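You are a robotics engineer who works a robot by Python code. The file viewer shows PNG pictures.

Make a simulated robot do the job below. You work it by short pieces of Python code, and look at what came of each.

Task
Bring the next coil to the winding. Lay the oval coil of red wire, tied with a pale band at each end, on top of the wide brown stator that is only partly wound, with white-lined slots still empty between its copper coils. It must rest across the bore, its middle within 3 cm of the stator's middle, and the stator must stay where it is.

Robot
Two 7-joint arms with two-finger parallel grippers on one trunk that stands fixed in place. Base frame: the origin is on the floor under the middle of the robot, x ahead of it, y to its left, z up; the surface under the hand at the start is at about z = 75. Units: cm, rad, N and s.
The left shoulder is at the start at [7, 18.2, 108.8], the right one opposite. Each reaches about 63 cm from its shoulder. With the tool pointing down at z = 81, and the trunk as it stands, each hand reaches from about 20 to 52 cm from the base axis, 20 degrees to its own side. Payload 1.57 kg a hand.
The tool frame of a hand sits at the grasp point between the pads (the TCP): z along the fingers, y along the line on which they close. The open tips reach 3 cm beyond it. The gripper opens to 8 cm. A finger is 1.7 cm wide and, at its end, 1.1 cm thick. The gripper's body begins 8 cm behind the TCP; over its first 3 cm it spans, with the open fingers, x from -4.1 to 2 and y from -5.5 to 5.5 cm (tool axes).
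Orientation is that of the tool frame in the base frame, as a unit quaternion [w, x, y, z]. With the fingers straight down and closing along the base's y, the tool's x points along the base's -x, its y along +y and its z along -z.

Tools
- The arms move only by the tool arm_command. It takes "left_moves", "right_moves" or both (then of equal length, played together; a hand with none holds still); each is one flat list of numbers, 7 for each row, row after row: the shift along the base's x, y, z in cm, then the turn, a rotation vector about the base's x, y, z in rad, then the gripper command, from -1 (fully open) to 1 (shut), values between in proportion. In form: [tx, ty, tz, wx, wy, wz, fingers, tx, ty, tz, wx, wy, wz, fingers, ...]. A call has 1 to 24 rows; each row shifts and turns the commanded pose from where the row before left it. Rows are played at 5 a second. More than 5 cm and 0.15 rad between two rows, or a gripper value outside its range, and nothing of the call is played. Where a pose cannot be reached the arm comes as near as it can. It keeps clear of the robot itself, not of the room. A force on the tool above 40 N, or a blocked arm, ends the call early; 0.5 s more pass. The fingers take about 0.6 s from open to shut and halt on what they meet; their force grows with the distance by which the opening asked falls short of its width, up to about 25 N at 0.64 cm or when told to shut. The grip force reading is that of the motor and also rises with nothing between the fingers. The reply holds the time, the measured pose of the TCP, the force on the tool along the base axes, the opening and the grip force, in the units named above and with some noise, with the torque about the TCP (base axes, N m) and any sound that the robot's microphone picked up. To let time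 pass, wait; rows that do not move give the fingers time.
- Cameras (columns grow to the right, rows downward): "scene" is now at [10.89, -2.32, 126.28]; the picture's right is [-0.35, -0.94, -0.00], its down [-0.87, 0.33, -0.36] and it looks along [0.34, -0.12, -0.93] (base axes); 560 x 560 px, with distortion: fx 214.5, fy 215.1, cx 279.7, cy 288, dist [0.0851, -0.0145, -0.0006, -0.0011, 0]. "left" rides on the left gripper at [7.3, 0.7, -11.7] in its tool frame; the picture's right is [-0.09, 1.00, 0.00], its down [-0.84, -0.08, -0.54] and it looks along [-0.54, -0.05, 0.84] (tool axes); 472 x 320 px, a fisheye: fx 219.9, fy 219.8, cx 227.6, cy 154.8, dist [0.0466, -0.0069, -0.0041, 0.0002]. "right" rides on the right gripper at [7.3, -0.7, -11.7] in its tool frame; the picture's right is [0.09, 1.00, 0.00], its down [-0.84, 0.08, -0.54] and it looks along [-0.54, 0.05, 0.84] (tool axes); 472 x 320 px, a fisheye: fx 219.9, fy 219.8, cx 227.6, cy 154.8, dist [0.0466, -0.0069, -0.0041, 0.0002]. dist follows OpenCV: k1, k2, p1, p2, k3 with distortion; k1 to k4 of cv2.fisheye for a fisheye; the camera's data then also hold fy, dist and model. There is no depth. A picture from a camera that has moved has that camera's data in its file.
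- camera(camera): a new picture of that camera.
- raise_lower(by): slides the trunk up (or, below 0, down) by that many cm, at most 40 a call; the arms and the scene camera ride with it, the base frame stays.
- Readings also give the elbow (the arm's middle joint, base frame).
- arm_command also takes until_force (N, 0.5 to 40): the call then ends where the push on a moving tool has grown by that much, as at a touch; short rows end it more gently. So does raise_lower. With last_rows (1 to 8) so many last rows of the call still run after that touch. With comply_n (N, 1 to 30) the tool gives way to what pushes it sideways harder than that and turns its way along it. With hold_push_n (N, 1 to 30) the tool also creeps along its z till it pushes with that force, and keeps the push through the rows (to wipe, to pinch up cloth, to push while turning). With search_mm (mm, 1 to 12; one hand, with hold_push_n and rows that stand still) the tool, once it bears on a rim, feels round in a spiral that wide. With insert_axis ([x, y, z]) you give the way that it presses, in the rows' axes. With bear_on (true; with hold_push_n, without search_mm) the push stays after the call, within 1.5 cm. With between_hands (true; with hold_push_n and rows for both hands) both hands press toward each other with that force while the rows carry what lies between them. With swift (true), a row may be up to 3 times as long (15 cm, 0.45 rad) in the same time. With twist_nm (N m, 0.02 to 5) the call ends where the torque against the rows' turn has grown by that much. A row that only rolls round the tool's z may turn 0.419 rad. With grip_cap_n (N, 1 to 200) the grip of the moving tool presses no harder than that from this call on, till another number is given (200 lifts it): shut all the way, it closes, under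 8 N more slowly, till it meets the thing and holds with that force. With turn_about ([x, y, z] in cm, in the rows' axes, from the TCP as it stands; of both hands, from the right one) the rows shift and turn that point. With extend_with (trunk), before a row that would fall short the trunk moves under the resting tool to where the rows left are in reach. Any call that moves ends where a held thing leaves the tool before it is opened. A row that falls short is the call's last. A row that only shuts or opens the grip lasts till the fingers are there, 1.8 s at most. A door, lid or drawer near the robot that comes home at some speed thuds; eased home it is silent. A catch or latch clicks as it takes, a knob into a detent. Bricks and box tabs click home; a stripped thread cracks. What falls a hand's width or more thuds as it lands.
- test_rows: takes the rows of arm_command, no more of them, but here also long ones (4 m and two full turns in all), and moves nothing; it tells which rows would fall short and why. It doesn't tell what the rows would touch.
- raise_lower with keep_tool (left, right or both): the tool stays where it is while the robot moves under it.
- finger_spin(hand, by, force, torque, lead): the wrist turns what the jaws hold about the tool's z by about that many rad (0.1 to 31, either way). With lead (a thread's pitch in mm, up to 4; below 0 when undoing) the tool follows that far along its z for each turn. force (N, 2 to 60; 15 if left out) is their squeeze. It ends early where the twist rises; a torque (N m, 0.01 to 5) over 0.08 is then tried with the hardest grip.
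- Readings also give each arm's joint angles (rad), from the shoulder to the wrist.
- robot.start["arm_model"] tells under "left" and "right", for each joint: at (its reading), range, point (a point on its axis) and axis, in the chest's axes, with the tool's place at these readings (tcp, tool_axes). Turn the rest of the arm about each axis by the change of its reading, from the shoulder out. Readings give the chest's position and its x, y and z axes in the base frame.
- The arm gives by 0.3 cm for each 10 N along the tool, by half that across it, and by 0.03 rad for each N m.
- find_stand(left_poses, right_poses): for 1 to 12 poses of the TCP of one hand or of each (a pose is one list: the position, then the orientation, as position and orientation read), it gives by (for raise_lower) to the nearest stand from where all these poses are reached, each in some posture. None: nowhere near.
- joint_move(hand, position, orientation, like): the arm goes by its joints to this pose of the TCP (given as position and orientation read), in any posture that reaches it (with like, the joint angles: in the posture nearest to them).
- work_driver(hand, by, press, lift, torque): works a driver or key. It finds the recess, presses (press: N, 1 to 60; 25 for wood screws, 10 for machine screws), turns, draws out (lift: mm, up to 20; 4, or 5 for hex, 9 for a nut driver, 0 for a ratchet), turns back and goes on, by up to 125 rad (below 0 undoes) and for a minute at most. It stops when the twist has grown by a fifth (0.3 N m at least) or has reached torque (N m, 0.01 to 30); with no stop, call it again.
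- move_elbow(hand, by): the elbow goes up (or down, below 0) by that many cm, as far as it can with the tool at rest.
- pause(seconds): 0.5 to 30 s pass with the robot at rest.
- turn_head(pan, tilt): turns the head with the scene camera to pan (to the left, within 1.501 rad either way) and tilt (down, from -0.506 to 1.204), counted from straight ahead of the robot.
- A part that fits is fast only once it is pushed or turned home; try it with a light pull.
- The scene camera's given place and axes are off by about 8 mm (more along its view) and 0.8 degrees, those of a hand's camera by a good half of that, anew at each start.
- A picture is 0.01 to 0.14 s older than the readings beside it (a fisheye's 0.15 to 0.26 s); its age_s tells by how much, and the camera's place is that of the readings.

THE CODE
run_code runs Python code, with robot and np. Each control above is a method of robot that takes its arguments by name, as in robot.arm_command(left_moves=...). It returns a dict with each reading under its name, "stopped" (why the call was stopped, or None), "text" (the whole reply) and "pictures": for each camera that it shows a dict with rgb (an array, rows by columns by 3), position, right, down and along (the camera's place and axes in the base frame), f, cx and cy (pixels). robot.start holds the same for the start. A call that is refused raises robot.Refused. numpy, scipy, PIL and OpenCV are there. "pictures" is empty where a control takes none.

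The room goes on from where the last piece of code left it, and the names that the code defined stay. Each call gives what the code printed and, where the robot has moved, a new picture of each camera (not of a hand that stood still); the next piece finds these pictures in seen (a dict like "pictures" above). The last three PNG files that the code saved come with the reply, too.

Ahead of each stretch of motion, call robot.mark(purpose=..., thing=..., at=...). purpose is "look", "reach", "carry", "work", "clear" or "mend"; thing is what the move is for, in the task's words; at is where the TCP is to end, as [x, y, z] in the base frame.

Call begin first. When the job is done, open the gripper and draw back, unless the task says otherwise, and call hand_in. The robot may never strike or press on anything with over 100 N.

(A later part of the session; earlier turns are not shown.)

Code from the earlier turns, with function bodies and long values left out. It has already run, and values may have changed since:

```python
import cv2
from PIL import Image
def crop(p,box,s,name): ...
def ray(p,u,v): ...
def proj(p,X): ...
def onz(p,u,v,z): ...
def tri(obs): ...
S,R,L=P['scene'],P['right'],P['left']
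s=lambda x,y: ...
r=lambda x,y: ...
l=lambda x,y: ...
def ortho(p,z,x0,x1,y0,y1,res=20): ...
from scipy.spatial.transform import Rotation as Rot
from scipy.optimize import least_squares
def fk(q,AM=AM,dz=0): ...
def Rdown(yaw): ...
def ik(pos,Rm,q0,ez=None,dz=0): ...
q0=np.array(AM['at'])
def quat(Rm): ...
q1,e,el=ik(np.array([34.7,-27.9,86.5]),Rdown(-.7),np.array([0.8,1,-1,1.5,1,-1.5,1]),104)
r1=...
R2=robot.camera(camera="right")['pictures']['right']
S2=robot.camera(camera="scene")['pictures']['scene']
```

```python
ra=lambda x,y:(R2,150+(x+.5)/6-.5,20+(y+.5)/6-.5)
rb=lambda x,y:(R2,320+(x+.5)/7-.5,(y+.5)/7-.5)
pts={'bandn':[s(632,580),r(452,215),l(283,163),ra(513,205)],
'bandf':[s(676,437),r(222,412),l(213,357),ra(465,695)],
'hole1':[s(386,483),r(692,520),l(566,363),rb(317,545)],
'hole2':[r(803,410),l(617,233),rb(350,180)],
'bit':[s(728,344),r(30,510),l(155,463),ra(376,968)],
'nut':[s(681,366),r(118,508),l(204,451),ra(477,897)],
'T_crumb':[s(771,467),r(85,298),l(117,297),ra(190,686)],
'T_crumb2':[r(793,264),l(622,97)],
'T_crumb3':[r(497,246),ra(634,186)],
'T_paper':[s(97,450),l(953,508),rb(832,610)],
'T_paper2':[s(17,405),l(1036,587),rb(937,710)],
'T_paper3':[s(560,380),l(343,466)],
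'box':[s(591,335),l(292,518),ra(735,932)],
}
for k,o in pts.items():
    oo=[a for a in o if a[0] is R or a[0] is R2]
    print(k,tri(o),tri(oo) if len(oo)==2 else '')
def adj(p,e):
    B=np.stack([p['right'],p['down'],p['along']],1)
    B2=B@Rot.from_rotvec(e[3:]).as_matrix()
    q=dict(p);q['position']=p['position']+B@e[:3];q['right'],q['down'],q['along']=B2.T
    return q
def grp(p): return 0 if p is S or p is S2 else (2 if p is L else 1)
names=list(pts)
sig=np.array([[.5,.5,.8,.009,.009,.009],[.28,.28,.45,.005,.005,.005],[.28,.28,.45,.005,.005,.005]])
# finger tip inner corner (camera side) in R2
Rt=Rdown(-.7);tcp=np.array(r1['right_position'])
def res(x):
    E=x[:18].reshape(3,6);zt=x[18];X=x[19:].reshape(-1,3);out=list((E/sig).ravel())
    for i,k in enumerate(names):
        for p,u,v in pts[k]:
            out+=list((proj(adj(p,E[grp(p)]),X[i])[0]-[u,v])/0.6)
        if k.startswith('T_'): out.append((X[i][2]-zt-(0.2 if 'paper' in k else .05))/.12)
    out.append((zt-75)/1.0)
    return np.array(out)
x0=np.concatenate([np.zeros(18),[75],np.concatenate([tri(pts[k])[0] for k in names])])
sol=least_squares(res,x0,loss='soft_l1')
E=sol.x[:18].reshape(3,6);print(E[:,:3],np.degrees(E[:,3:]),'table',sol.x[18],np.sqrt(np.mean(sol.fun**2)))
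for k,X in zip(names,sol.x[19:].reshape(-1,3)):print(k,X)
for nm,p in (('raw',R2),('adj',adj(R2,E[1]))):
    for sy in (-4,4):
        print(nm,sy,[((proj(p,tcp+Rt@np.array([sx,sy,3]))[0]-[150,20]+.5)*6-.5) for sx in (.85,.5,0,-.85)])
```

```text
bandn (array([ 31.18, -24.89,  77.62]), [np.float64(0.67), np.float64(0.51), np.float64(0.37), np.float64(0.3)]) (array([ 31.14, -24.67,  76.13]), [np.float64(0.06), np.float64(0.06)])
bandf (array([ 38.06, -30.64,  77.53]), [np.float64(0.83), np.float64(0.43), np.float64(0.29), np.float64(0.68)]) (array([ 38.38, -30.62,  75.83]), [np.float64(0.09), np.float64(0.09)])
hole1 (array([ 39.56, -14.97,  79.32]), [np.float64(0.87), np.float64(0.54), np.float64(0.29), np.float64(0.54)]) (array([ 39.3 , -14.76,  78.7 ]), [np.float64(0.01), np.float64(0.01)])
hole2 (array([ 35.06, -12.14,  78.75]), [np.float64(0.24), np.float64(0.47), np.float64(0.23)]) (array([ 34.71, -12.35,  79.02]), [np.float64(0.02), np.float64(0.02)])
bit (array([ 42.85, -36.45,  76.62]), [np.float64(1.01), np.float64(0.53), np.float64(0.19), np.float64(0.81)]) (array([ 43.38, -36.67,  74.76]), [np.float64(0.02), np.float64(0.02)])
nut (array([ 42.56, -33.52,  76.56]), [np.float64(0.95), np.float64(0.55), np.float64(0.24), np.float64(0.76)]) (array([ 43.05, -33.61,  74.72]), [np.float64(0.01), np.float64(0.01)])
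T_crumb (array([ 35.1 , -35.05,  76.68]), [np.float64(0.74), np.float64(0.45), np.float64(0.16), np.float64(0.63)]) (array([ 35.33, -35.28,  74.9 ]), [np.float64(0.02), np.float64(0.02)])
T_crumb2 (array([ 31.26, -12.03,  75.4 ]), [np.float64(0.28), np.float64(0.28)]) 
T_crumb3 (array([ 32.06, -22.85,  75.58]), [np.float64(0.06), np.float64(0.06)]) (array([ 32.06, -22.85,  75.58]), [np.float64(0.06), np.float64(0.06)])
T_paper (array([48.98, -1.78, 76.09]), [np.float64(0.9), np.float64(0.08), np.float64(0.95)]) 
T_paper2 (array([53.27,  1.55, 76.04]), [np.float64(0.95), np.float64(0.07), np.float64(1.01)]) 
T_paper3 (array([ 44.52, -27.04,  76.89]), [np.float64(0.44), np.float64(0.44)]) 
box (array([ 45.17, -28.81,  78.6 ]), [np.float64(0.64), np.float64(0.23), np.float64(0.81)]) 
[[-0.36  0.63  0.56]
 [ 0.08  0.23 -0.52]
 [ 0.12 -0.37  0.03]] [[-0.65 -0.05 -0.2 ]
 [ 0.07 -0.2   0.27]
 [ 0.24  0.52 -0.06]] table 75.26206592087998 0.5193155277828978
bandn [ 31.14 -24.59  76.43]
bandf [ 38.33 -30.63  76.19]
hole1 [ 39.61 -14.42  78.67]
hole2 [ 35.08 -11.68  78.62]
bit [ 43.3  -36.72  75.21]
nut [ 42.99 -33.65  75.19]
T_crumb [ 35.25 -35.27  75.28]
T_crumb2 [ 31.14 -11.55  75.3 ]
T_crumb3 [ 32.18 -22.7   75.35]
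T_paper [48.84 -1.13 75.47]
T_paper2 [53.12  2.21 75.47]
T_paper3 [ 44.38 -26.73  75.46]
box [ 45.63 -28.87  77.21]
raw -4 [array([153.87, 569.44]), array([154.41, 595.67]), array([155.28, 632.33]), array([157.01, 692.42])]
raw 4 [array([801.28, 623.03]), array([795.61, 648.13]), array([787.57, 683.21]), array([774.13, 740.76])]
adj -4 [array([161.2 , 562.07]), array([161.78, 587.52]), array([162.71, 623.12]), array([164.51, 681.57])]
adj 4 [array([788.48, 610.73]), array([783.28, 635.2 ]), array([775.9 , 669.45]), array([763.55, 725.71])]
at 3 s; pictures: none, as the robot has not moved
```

```python
Rt=Rot.from_quat(np.roll(r1['right_orientation'],-1)).as_matrix()
fobs=[(-4,ra(131,580)),(4,ra(778,627))]
def res2(x):
    out=list(res(x[:-2]));E=x[:18].reshape(3,6)
    for sy,(p,u,v) in fobs:
        out+=list((proj(adj(p,E[1]),tcp+Rt@np.array([x[-2],sy,x[-1]]))[0]-[u,v])/0.5)
    out+=[(x[-2]-.7)/.2,(x[-1]-3)/.1]
    return np.array(out)
sol=least_squares(res2,np.concatenate([sol.x[:19+3*len(names)],[.7,3]]),loss='soft_l1')
E=sol.x[:18].reshape(3,6);print(E[:,:3],np.degrees(E[:,3:]),'table',sol.x[18],np.sqrt(np.mean(sol.fun**2)),sol.x[-2:],sol.fun[-6:])
for k,X in zip(names,sol.x[19:-2].reshape(-1,3)):print(k,X)
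A2=adj(R2,E[1])
outl=[(513,152),(590,168),(650,225),(683,310),(690,380),(676,470),(645,570),(605,660),(540,722),(465,743),(400,725),(340,645),(300,550),(285,450),(300,350),(345,260),(420,190)]
W=np.array([onz(A2,*ra(*q)[1:],75.8) for q in outl])
Tl=(W-tcp)@Rt
print(Tl[:,:2]); print('x',Tl[:,0].min(),Tl[:,0].max(),'y',Tl[:,1].min(),Tl[:,1].max())
print(cv2.fitEllipse(W[:,:2].astype(np.float32)))
Image.fromarray(np.hstack([ortho(adj(p,E[grp(p)]),78.7,32,48,-17,-1,30) for p in (R2,L)])).save('a.png')
Image.fromarray(np.hstack([ortho(adj(p,E[grp(p)]),80,32,48,-17,-1,30) for p in (R2,L)])).save('b.png')
```

```text
[[-0.42  0.55  1.23]
 [ 0.42  0.01 -0.1 ]
 [ 0.13 -0.43  0.61]] [[-0.62 -0.06 -0.07]
 [-0.13 -0.58  0.42]
 [ 0.2   0.44  0.07]] table 74.8614940993475 0.6039437564972896 [0.74 2.95] [ 0.99 -0.11 -0.04  0.12  0.19 -0.48]
bandn [ 31.34 -24.46  76.15]
bandf [ 38.46 -30.52  75.9 ]
hole1 [ 39.78 -14.42  78.35]
hole2 [ 35.31 -11.68  78.27]
bit [ 43.4  -36.62  74.9 ]
nut [ 43.09 -33.55  74.88]
T_crumb [ 35.4  -35.16  74.91]
T_crumb2 [ 31.38 -11.52  74.92]
T_crumb3 [ 32.4  -22.59  74.94]
T_paper [49.08 -1.23 75.05]
T_paper2 [53.37  2.08 75.03]
T_paper3 [ 44.55 -26.72  75.06]
box [ 45.73 -28.8   76.9 ]
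[[ 5.49  0.45]
 [ 5.35  1.72]
 [ 4.5   2.82]
 [ 3.11  3.57]
 [ 1.89  3.86]
 [ 0.22  3.85]
 [-1.76  3.57]
 [-3.67  3.07]
 [-5.12  1.98]
 [-5.71  0.56]
 [-5.41 -0.74]
 [-3.77 -1.97]
 [-1.88 -2.78]
 [ 0.02 -3.09]
 [ 1.85 -2.88]
 [ 3.47 -2.19]
 [ 4.73 -1.02]]
x -5.714542723111606 5.487866455644639 y -3.093861680111086 3.861053463613308
((34.91358947753906, -27.497177124023438), (6.960621356964111, 11.270838737487793), 47.2193489074707)
at 3 s; pictures: a.png, b.png
```

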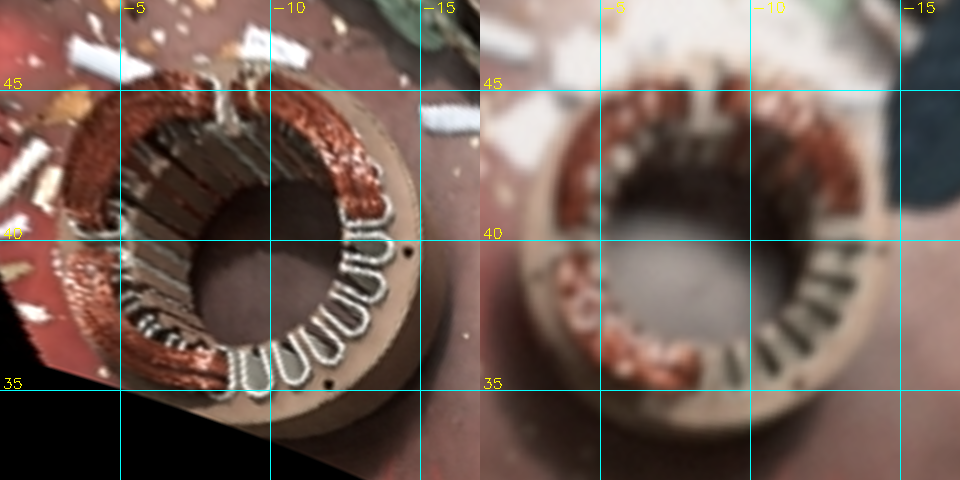

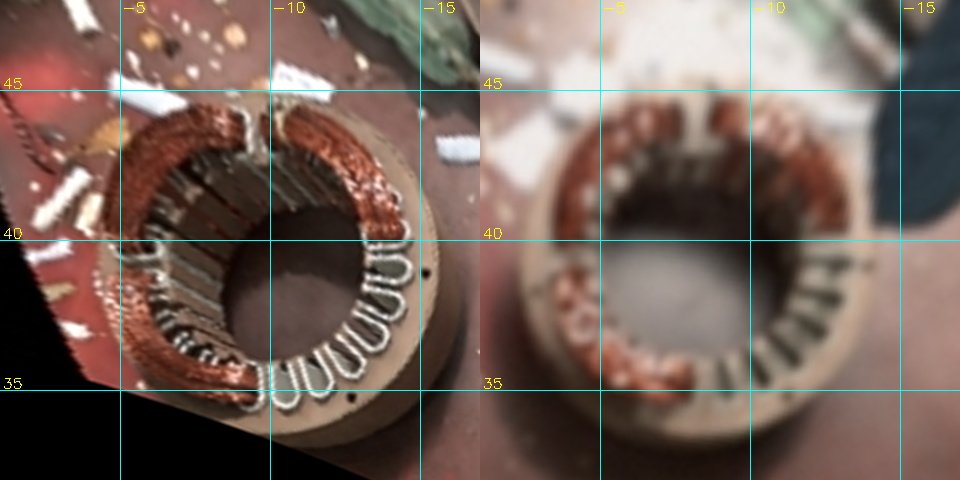

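```python
def rows(d,w,g,fr):
    fr=np.array(fr,float);fr/=fr.sum()
    return [float(x) for f in fr for x in [*(np.array(d)*f),*(np.array(w)*f),g]]
robot.mark(purpose="reach",thing="oval coil of red wire",at=[34.9,-27.5,78.2])
d=np.array([34.9,-27.5,80.0])-np.array(r1['right_position'])
r2=robot.arm_command(right_moves=rows(d,[0,0,-.015],-1,[1,1.6,1.6,1.2,.7]))
print(r2['text'])
R3=robot.camera(camera="right")['pictures']['right']
crop(R3,(130,40,330,220),5,'a.png')
```

```text
time: 4.2
left_position: [32.85, -2.66, 102.01]
left_orientation: [-0.002, -0.001, 1.0, 0.001]
left_contact_force: [0.3, 0.3, 0.2]
left_ft_torque: [0.0, -0.04, 0.0]
left_opening: 7.99
left_finger_force: 0.1
left_joint angles: [1.874, -0.023, -1.264, 1.306, 1.801, -1.93, 1.419]
left_elbow: [27.88, 15.66, 115.58]
right_position: [34.97, -27.57, 79.94]
right_orientation: [-0.002, 0.349, 0.937, 0.0]
right_contact_force: [-0.6, -1.2, 1.1]
right_ft_torque: [0.0, 0.02, -0.03]
right_opening: 7.99
right_finger_force: 0.1
right_joint angles: [0.843, 1.079, -0.953, 1.759, 1.248, -1.587, 1.286]
right_elbow: [16.94, -36.87, 101.59]
right joints allow a turn about the tool's z of: [1.745, -4.189]
trunk travel left (down, up): [-72.5, 21.5]
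chest position: [0.37, -0.07, 108.45]
chest axes: [[1.0, 0.0, -0.0027], [0.0, 1.0, 0.0016], [0.0027, -0.0016, 1.0]]
head pan, tilt: [-0.356, 1.201]
at 4 s; pictures: scene, right, a.png
```

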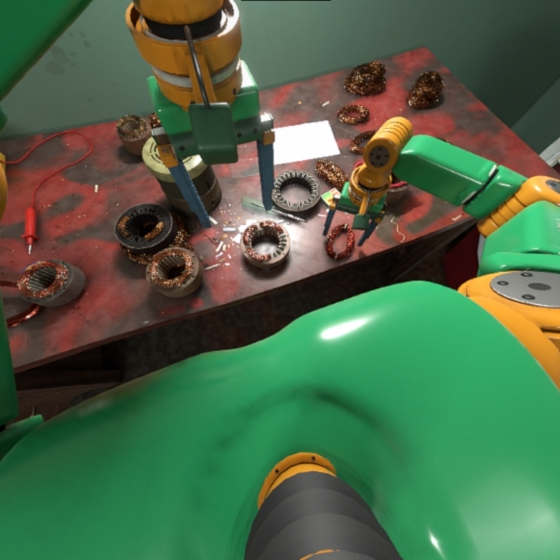

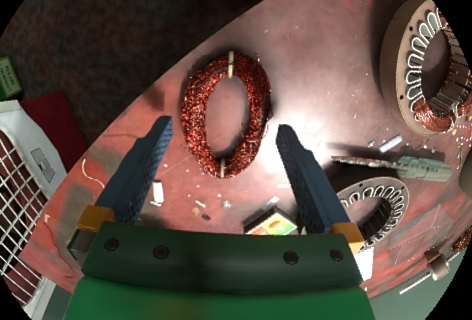

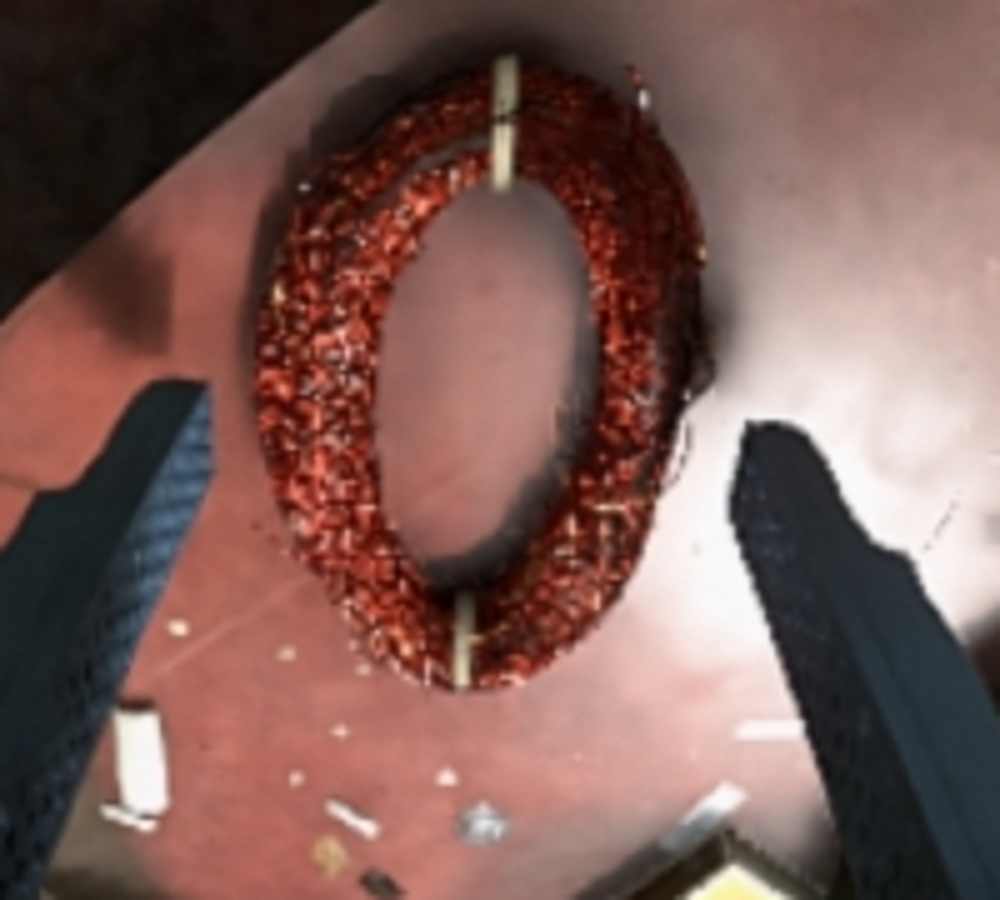

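```python
rc=lambda x,y:(R3,130+(x+.5)/5-.5,40+(y+.5)/5-.5)
def ad(o): return (adj(o[0],E[grp(o[0])]),o[1],o[2])
print(tri([ad(o) for o in (r(85,298),ra(190,686),rc(178,627))]),tri([ad(o) for o in (r(118,508),ra(477,897),rc(483,822))]))
r3=robot.arm_command(right_moves=rows([-.03,.03,-1.8],[0,0,0],-1,[1,1,1,.7]),until_force=4)
print(r3['stopped'],r3['right_position'],r3['right_contact_force'])
if r3['right_position'][2]<78.5 and not r3['stopped']:
    r4=robot.arm_command(right_moves=[0,0,0,0,0,0,1],grip_cap_n=16)
    print(r4['text'])
```

```text
(array([ 35.43, -35.18,  74.75]), [np.float64(0.03), np.float64(0.06), np.float64(0.06)]) (array([ 43.29, -33.58,  74.55]), [np.float64(0.02), np.float64(0.07), np.float64(0.06)])
None [34.87, -27.56, 78.06] [-0.3, 0.2, 0.5]
time: 6.5
left_position: [32.85, -2.67, 102.01]
left_orientation: [-0.002, -0.001, 1.0, 0.001]
left_contact_force: [0.3, 0.2, -0.8]
left_mean force: [0.05, 0.1, 0.19]
left_ft_torque: [-0.02, 0.03, -0.01]
left_opening: 7.99
left_finger_force: 0.1
left_joint angles: [1.874, -0.023, -1.264, 1.306, 1.803, -1.93, 1.421]
left_elbow: [27.88, 15.66, 115.58]
right_position: [34.85, -27.51, 78.09]
right_orientation: [0.0, 0.349, 0.937, 0.001]
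right_contact_force: [-0.4, -0.3, -0.2]
right_mean force: [-0.16, 0.33, -0.03]
right_ft_torque: [-0.01, -0.04, 0.01]
right_opening: 6.86
right_finger_force: 14.8
right_joint angles: [0.799, 1.068, -0.969, 1.742, 1.211, -1.529, 1.283]
right_elbow: [16.4, -36.19, 100.89]
right joints allow a turn about the tool's z of: [1.745, -4.189]
trunk travel left (down, up): [-72.5, 21.5]
chest position: [0.38, -0.09, 108.45]
chest axes: [[1.0, 0.0, -0.0029], [0.0, 1.0, 0.0018], [0.0029, -0.0018, 1.0]]
head pan, tilt: [-0.356, 1.201]
at 6 s; pictures: scene, right
```

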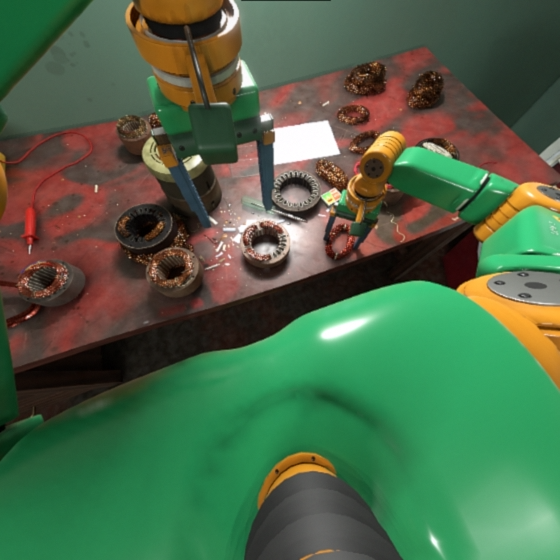

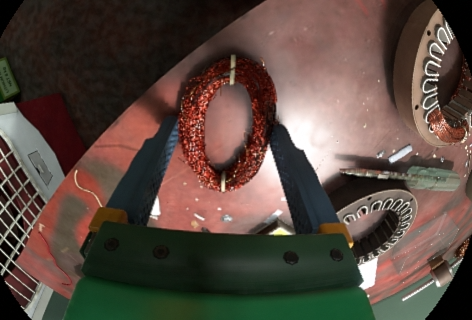

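```python
p0=np.array(r4['right_position']);goal=np.array([39.9,-8.6,85.0]);D=goal-p0
hf=np.array([0,0,.02,.08,.19,.34,.51,.68,.83,.94,1.0])
zz=np.array([0.8,2.4,4.4,6.2,7.4,8.0,8.2,8.1,7.8,7.3,D[2]])
W=np.vstack([[0,0,0],np.stack([hf*D[0],hf*D[1],zz],1)]);dW=np.diff(W,axis=0)
rm=[float(x) for d in dW for x in [*d,0,0,0,1]]
lf=[1.5,3,4,4,3,1.5,0,0,0,0,0]
lm=[float(x) for y in lf for x in [0,y,0,0,0,0,-1]]
t=robot.test_rows(right_moves=rm+[0,0,-3,0,0,0,1,0,0,10,0,0,0,-1],left_moves=lm+[0,0,0,0,0,0,-1]*2)
print(t['text']);print({k:v for k,v in t.items() if k not in('text','pictures')})
```

```text
every row is in reach
{'stopped': None, 'every row is in reach': ''}
at 6 s; pictures: scene
```

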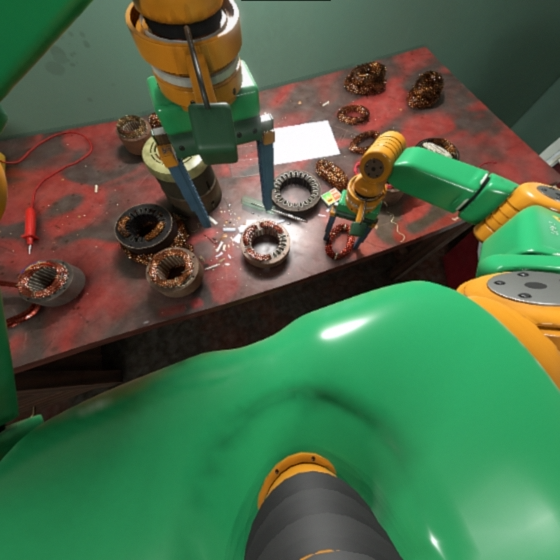

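```python
robot.mark(purpose="carry",thing="oval coil of red wire",at=[39.9,-8.6,82.6])
r5=robot.arm_command(right_moves=rm,left_moves=lm)
print(r5['text'])
R5=robot.camera(camera="right")['pictures']['right']
L5=robot.camera(camera="left")['pictures']['left']
S5=robot.camera(camera="scene")['pictures']['scene']
crop(R5,(130,20,330,220),5,'a.png')
crop(S5,(210,170,330,290),8,'b.png')
crop(L5,(30,60,190,200),6,'c.png')
```

```text
time: 9.8
left_position: [32.66, 14.46, 102.13]
left_orientation: [-0.002, -0.001, 1.0, 0.001]
left_contact_force: [-0.1, -0.1, 0.5]
left_ft_torque: [0.0, 0.01, 0.02]
left_opening: 7.99
left_finger_force: 0.1
left_joint angles: [2.059, 0.731, -1.531, 1.813, 2.023, -1.829, 1.15]
left_elbow: [22.46, 31.08, 116.99]
right_position: [39.92, -8.53, 85.17]
right_orientation: [0.001, 0.349, 0.937, 0.001]
right_contact_force: [-0.5, 0.0, -2.2]
right_ft_torque: [0.0, -0.01, -0.02]
right_opening: 6.86
right_finger_force: 14.3
right_joint angles: [1.278, 0.387, -1.246, 1.477, 1.272, -1.744, 1.728]
right_elbow: [27.33, -24.73, 103.36]
left joints allow a turn about the tool's z of: [4.189, -2.269]
right joints allow a turn about the tool's z of: [1.396, -4.712]
trunk travel left (down, up): [-72.5, 21.5]
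chest position: [0.32, -0.01, 108.78]
chest axes: [[1.0, 0.0, -0.0031], [0.0, 1.0, -0.0002], [0.0031, 0.0002, 1.0]]
head pan, tilt: [-0.356, 1.201]
at 10 s; pictures: scene, right, left, a.png, b.png, c.png
```

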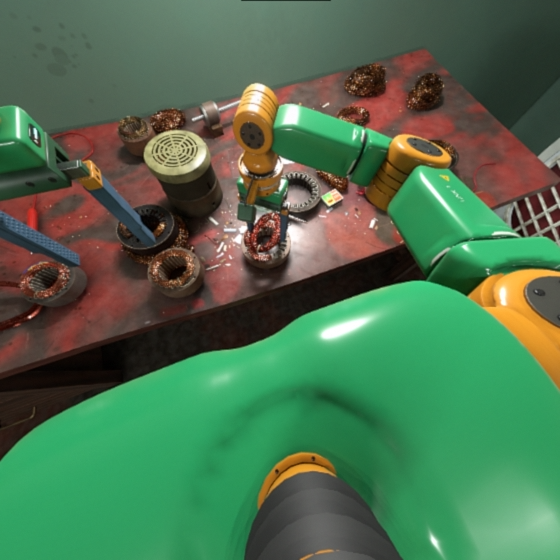

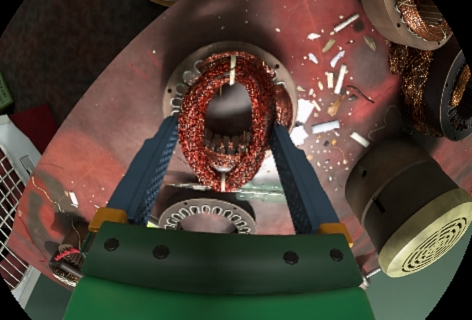

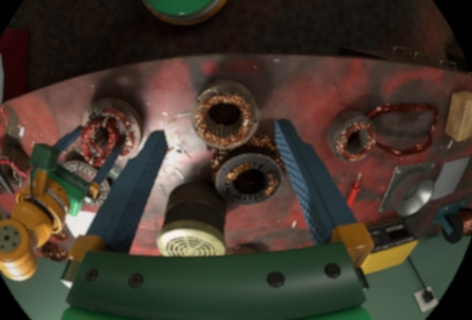

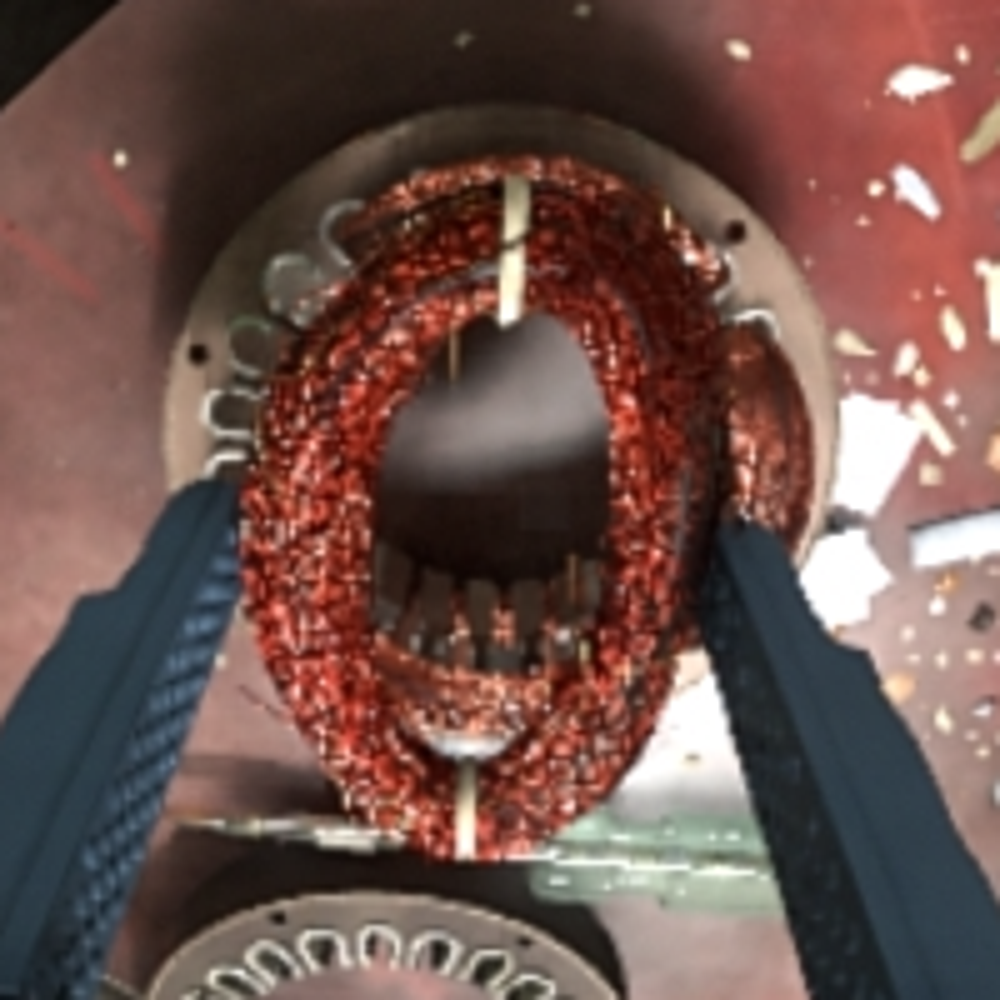

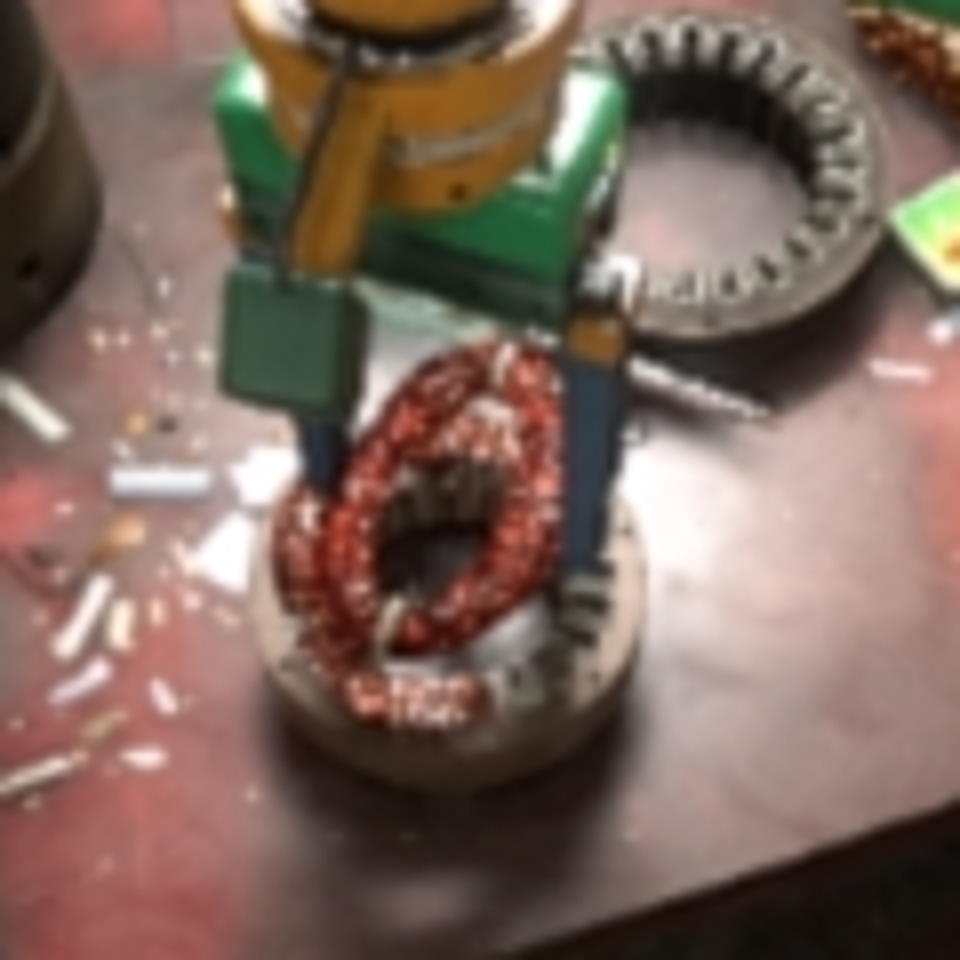

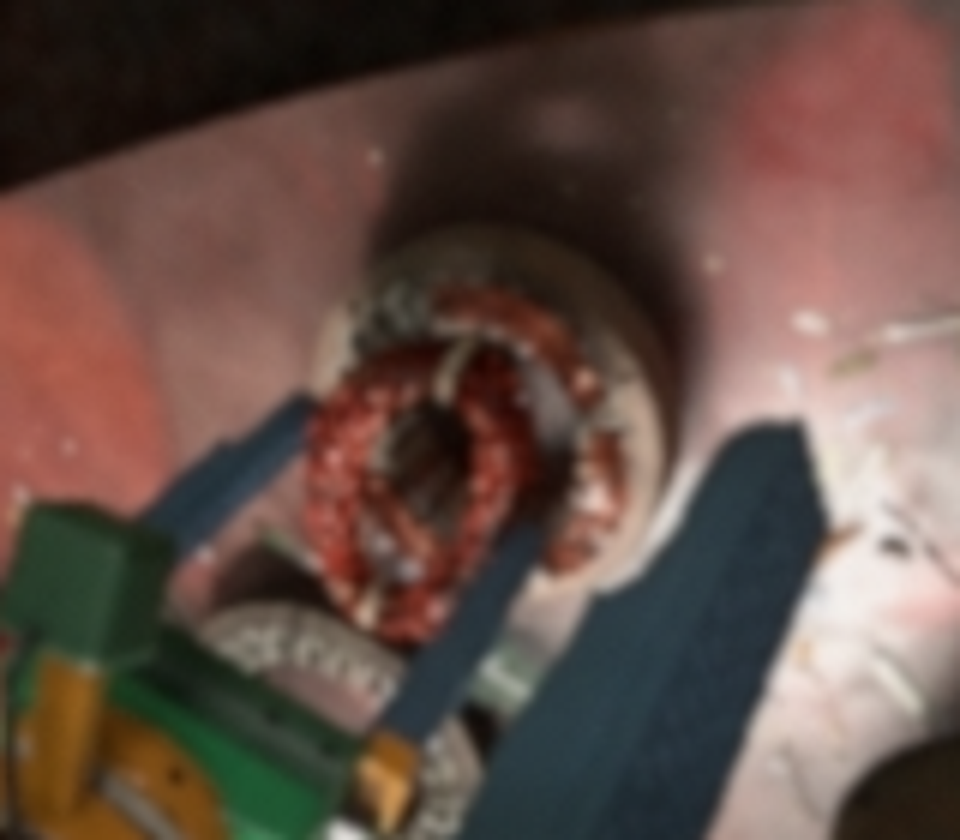

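```python
rd=lambda x,y:(R5,130+(x+.5)/5-.5,20+(y+.5)/5-.5)
h2=tri([ad(o) for o in (r(803,410),rb(350,180),rd(198,353))]);print(h2)
zs=h2[0][2]
rim=[(165,450),(170,370),(215,265),(300,175),(400,120),(500,102),(620,122),(720,180),(800,280),(838,400),(828,510),(803,575)]
def circ(W):
    A=np.c_[2*W[:,:2],np.ones(len(W))];c=np.linalg.lstsq(A,(W[:,:2]**2).sum(1),rcond=None)[0];return c[:2],np.sqrt(c[2]+c[0]**2+c[1]**2)
print(circ(np.array([onz(*ad(rd(*q)),zs) for q in rim])))
print('copper top', [onz(*ad(rd(*q)),zs+1) for q in ((775,440),(500,165),(465,705))])
tcp5=np.array(r5['right_position'])
outl=[(515,180),(620,215),(690,300),(722,420),(712,560),(670,700),(590,810),(465,860),(350,810),(275,690),(242,560),(262,410),(340,280),(430,205)]
W=np.array([onz(*ad(rd(*q)),tcp5[2]-2.6) for q in outl]);print(cv2.fitEllipse(W[:,:2].astype(np.float32)))
```

```text
(array([ 35.32, -11.64,  78.26]), [np.float64(0.07), np.float64(0.05), np.float64(0.04)])
(array([40.29, -8.51]), np.float64(6.266255167031309))
copper top [array([42.38, -4.22, 79.26]), array([35.87, -5.39, 79.26]), array([ 43.67, -11.9 ,  79.26])]
((40.1221923828125, -8.836344718933105), (6.9787187576293945, 11.384878158569336), 47.57255554199219)
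at 10 s; pictures: none, as the robot has not moved
```

```python
robot.mark(purpose="carry",thing="oval coil of red wire",at=[40.1,-8.25,82.5])
mv=[.08,.12,-.5,0,0,0,1]*2+[0,.04,-.45,0,0,0,1]+[0,0,-.35,0,0,0,1]+[0,0,-.22,0,0,0,1]*8
r6=robot.arm_command(right_moves=mv,until_force=2.5)
print(r6['text'])
R6=robot.camera(camera="right")['pictures']['right']
crop(R6,(130,20,330,220),5,'a.png')
```

```text
time: 12.0
left_position: [32.67, 14.45, 102.11]
left_orientation: [-0.002, -0.001, 1.0, 0.001]
left_contact_force: [1.0, -0.1, -0.7]
left_ft_torque: [-0.03, 0.0, 0.01]
left_opening: 7.99
left_finger_force: 0.1
left_joint angles: [2.059, 0.731, -1.531, 1.813, 2.021, -1.827, 1.15]
left_elbow: [22.46, 31.08, 116.99]
right_position: [40.15, -8.38, 82.82]
right_orientation: [0.001, 0.349, 0.937, 0.001]
right_contact_force: [0.3, 0.1, -1.3]
right_ft_torque: [-0.01, 0.03, 0.0]
right_opening: 6.86
right_finger_force: 14.3
right_joint angles: [1.229, 0.37, -1.271, 1.433, 1.225, -1.686, 1.705]
right_elbow: [27.11, -23.93, 102.14]
right joints allow a turn about the tool's z of: [1.396, -4.712]
trunk travel left (down, up): [-72.5, 21.5]
chest position: [0.32, 0.0, 108.78]
chest axes: [[1.0, 0.0, -0.0031], [0.0, 1.0, -0.0003], [0.0031, 0.0003, 1.0]]
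head pan, tilt: [-0.356, 1.201]
stopped in row 8 (right hand): the force on the tool changed by as much as was asked; the commanded pose now lies on the row's line, as far along as the tool got
at 12 s; pictures: scene, right, a.png
```

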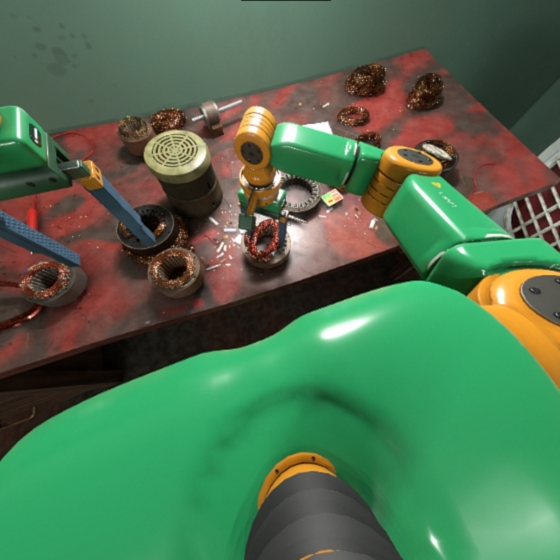

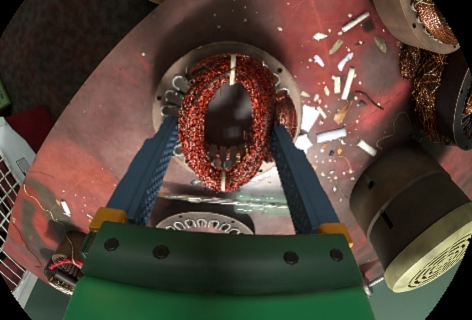

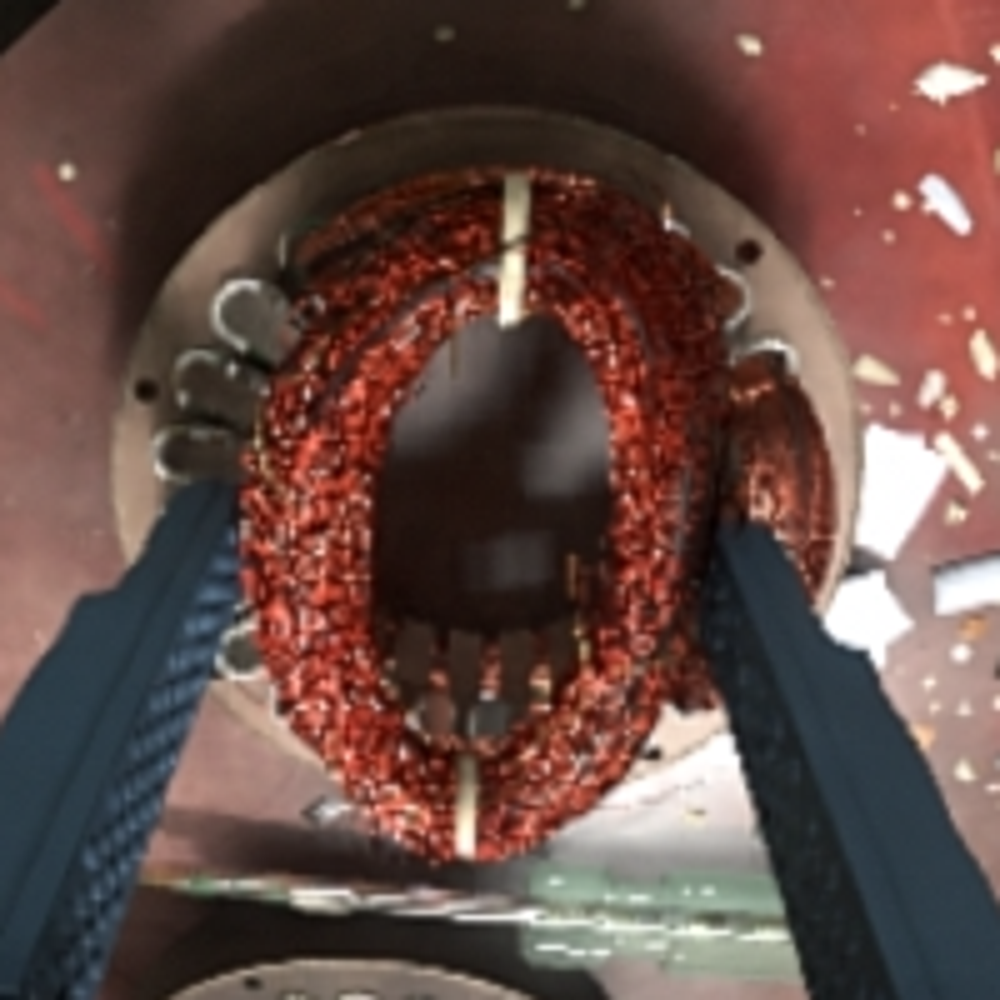

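```python
r7=robot.pause(seconds=0.6)
print(r7['right_position'],r7['right_mean force'],r7['right_ft_torque'])
```

```text
[40.15, -8.3, 82.78] [-0.12, 0.0, -0.55] [0.0, 0.0, -0.03]
at 13 s; pictures: scene
```

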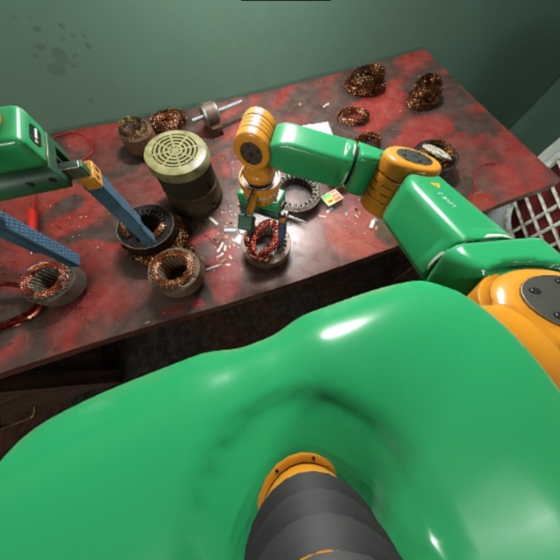

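```python
robot.mark(purpose="clear",thing="oval coil of red wire",at=[38.2,-12.3,94.8])
mv=[0,0,0,0,0,0,-1]*2+[0,0,.7,0,0,0,-1, 0,0,1.8,0,0,0,-1, -.2,-.4,3,0,0,0,-1, -.6,-1.2,3,0,0,0,-1, -.7,-1.4,2.3,0,0,0,-1, -.5,-1,1.2,0,0,0,-1]
r8=robot.arm_command(right_moves=mv)
print(r8['text'])
R8=robot.camera(camera="right")['pictures']['right']
L8=robot.camera(camera="left")['pictures']['left']
S8=robot.camera(camera="scene")['pictures']['scene']
crop(R8,(180,0,350,170),6,'a.png')
crop(S8,(210,190,330,290),8,'b.png')
Image.fromarray(np.hstack([ortho(adj(R8,E[1]),80,32,48,-17,-1,30),ortho(adj(L8,E[2]),80,32,48,-17,-1,30),ortho(adj(S8,E[0]),80,32,48,-17,-1,30)])).save('c.png')
```

```text
time: 14.7
left_position: [32.67, 14.41, 102.13]
left_orientation: [-0.002, -0.001, 1.0, 0.0]
left_contact_force: [0.3, 0.2, 0.3]
left_ft_torque: [0.02, -0.03, -0.01]
left_opening: 7.99
left_finger_force: 0.1
left_joint angles: [2.061, 0.728, -1.531, 1.805, 2.025, -1.833, 1.147]
left_elbow: [22.54, 30.99, 117.11]
right_position: [38.32, -12.33, 94.72]
right_orientation: [0.001, 0.348, 0.938, 0.002]
right_contact_force: [0.0, 0.2, 0.1]
right_ft_torque: [-0.03, 0.01, 0.02]
right_opening: 7.98
right_finger_force: 0.1
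right_joint angles: [1.665, 0.583, -1.381, 1.623, 1.66, -1.805, 1.768]
right_elbow: [26.25, -28.75, 111.14]
right joints allow a turn about the tool's z of: [1.222, -4.712]
trunk travel left (down, up): [-72.5, 21.5]
chest position: [0.29, 0.01, 108.68]
chest axes: [[1.0, 0.0, -0.0028], [0.0, 1.0, 0.0], [0.0028, 0.0, 1.0]]
head pan, tilt: [-0.356, 1.201]
at 15 s; pictures: scene, right, a.png, b.png, c.png
```

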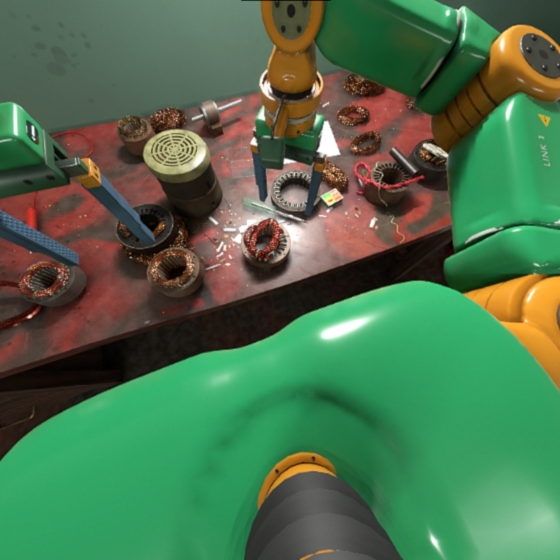

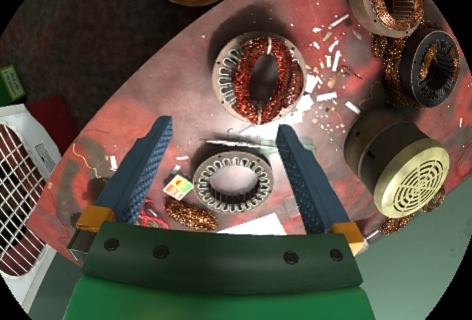

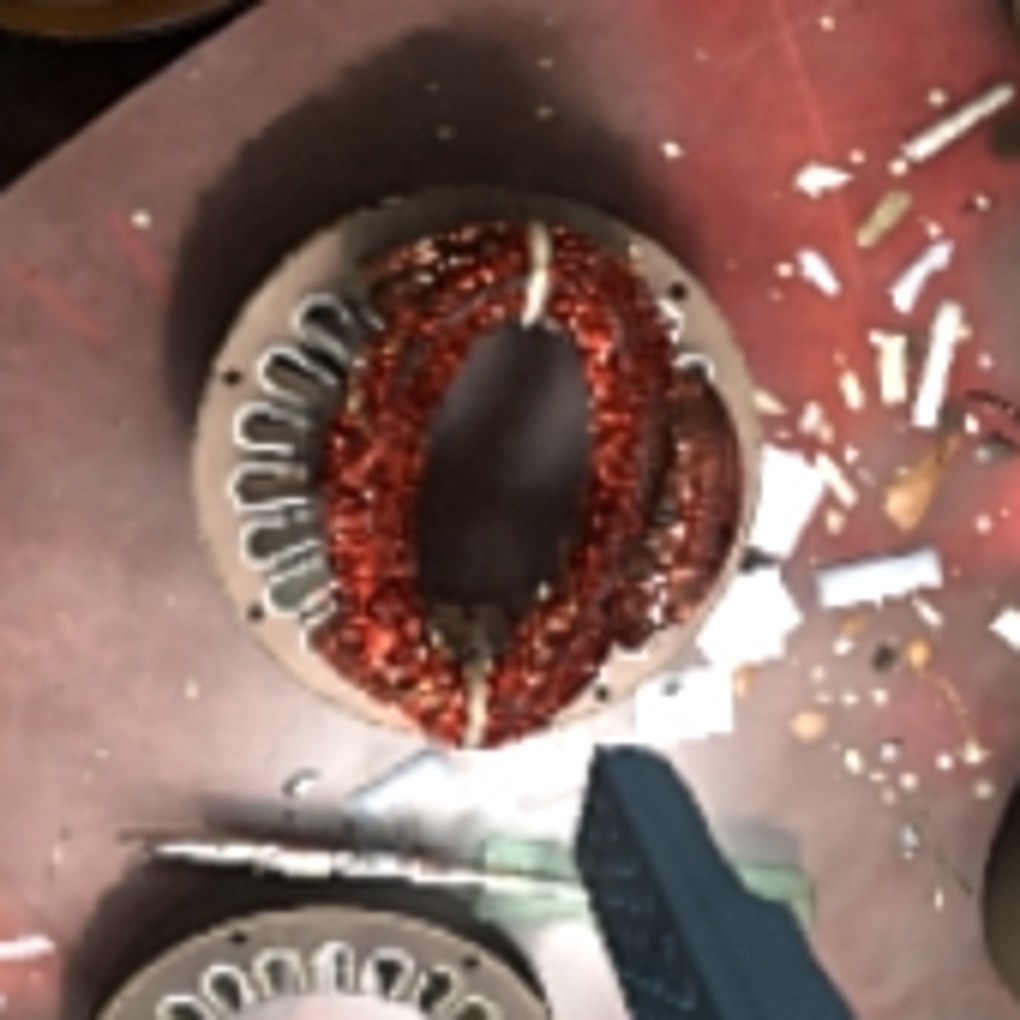

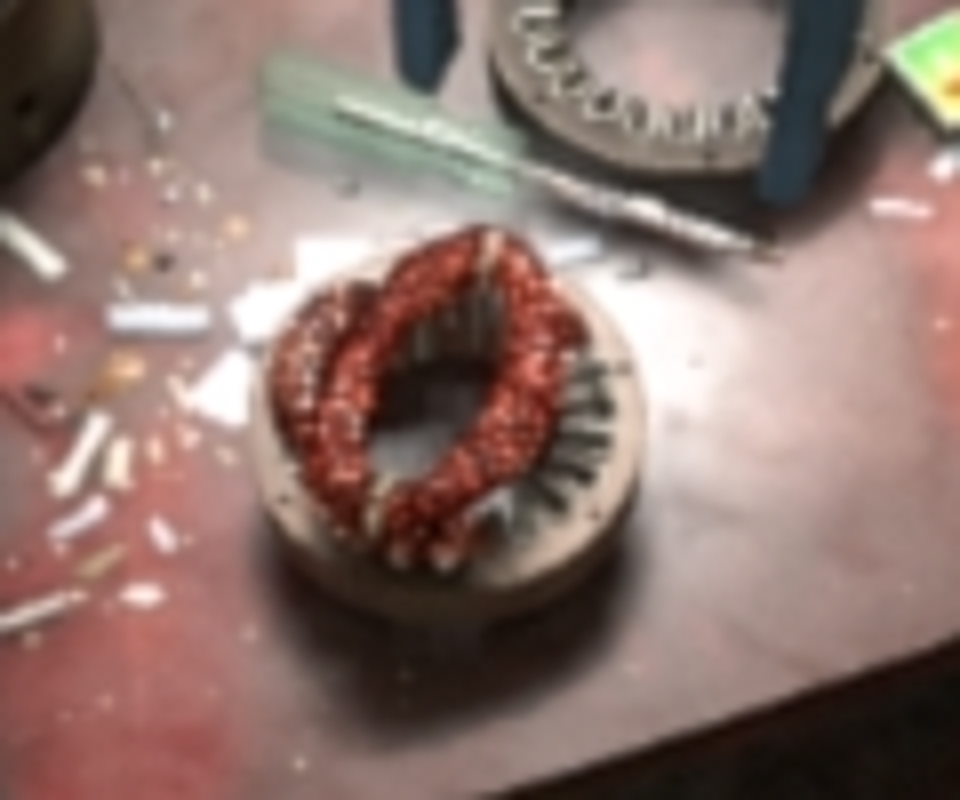

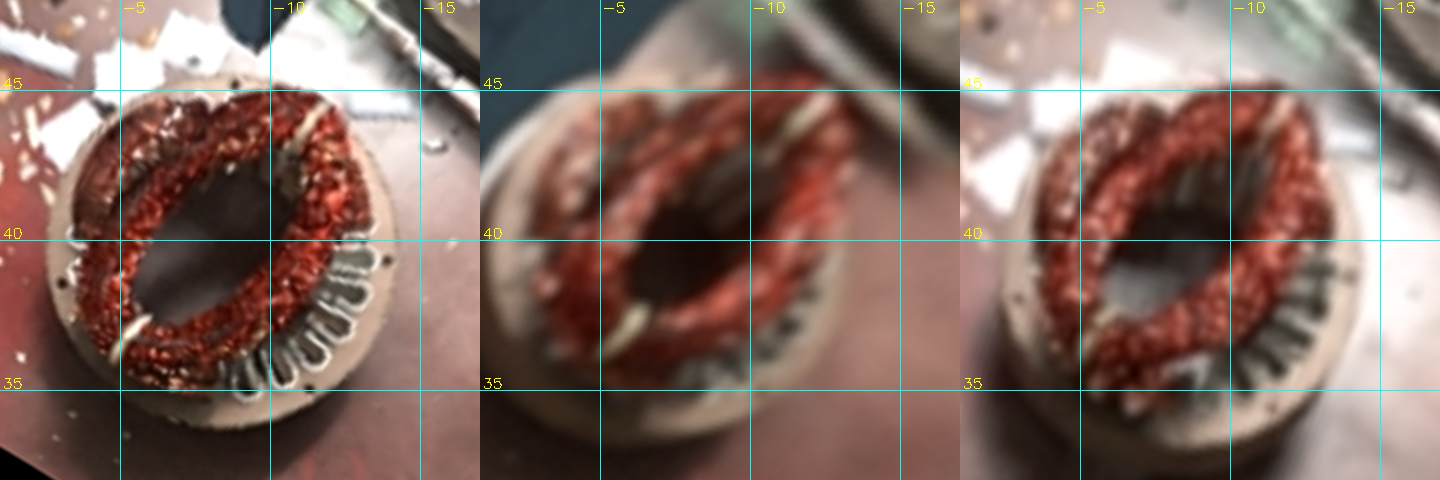

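```python
re=lambda x,y:(R8,180+(x+.5)/6-.5,(y+.5)/6-.5)
b1=onz(*ad(re(538,275)),80.7);b2=onz(*ad(re(477,705)),80.7)
print('coil middle',(b1+b2)/2,'offset',np.linalg.norm(((b1+b2)/2)[:2]-[40.29,-8.51]))
print('stator holes now',onz(*ad(re(232,377)),78.26),onz(*ad(re(254,612)),78.26),'before',onz(*ad(rb(350,180)),78.26),onz(*ad(rb(317,545)),78.26))
R9=robot.camera(camera="right")['pictures']['right']
crop(R9,(180,0,350,170),4,'a.png')
```

```text
coil middle [40.1  -8.23 80.7 ] offset 0.33732810194728424
stator holes now [ 35.23 -11.51  78.26] [ 39.74 -14.3   78.26] before [ 35.31 -11.7   78.26] [ 39.85 -14.4   78.26]
at 15 s; pictures: a.png
```

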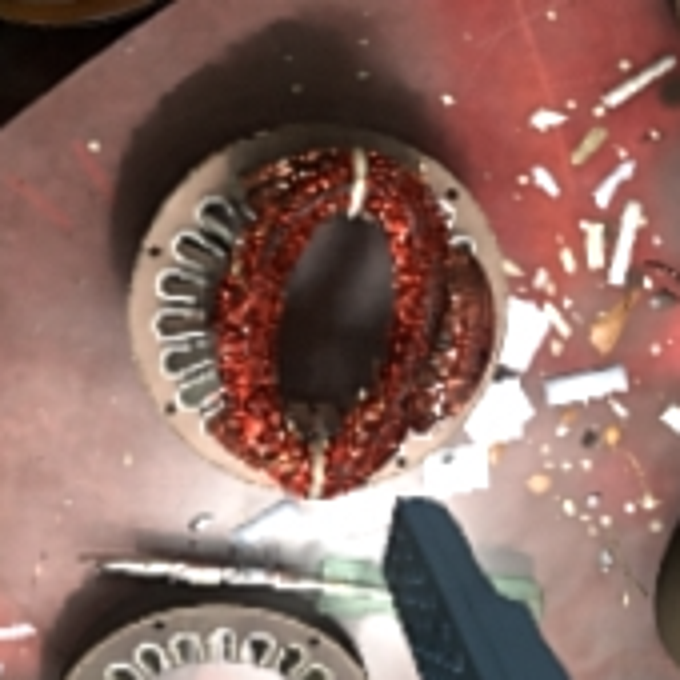

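Request:
hand_in()

```text
Handed in.
```

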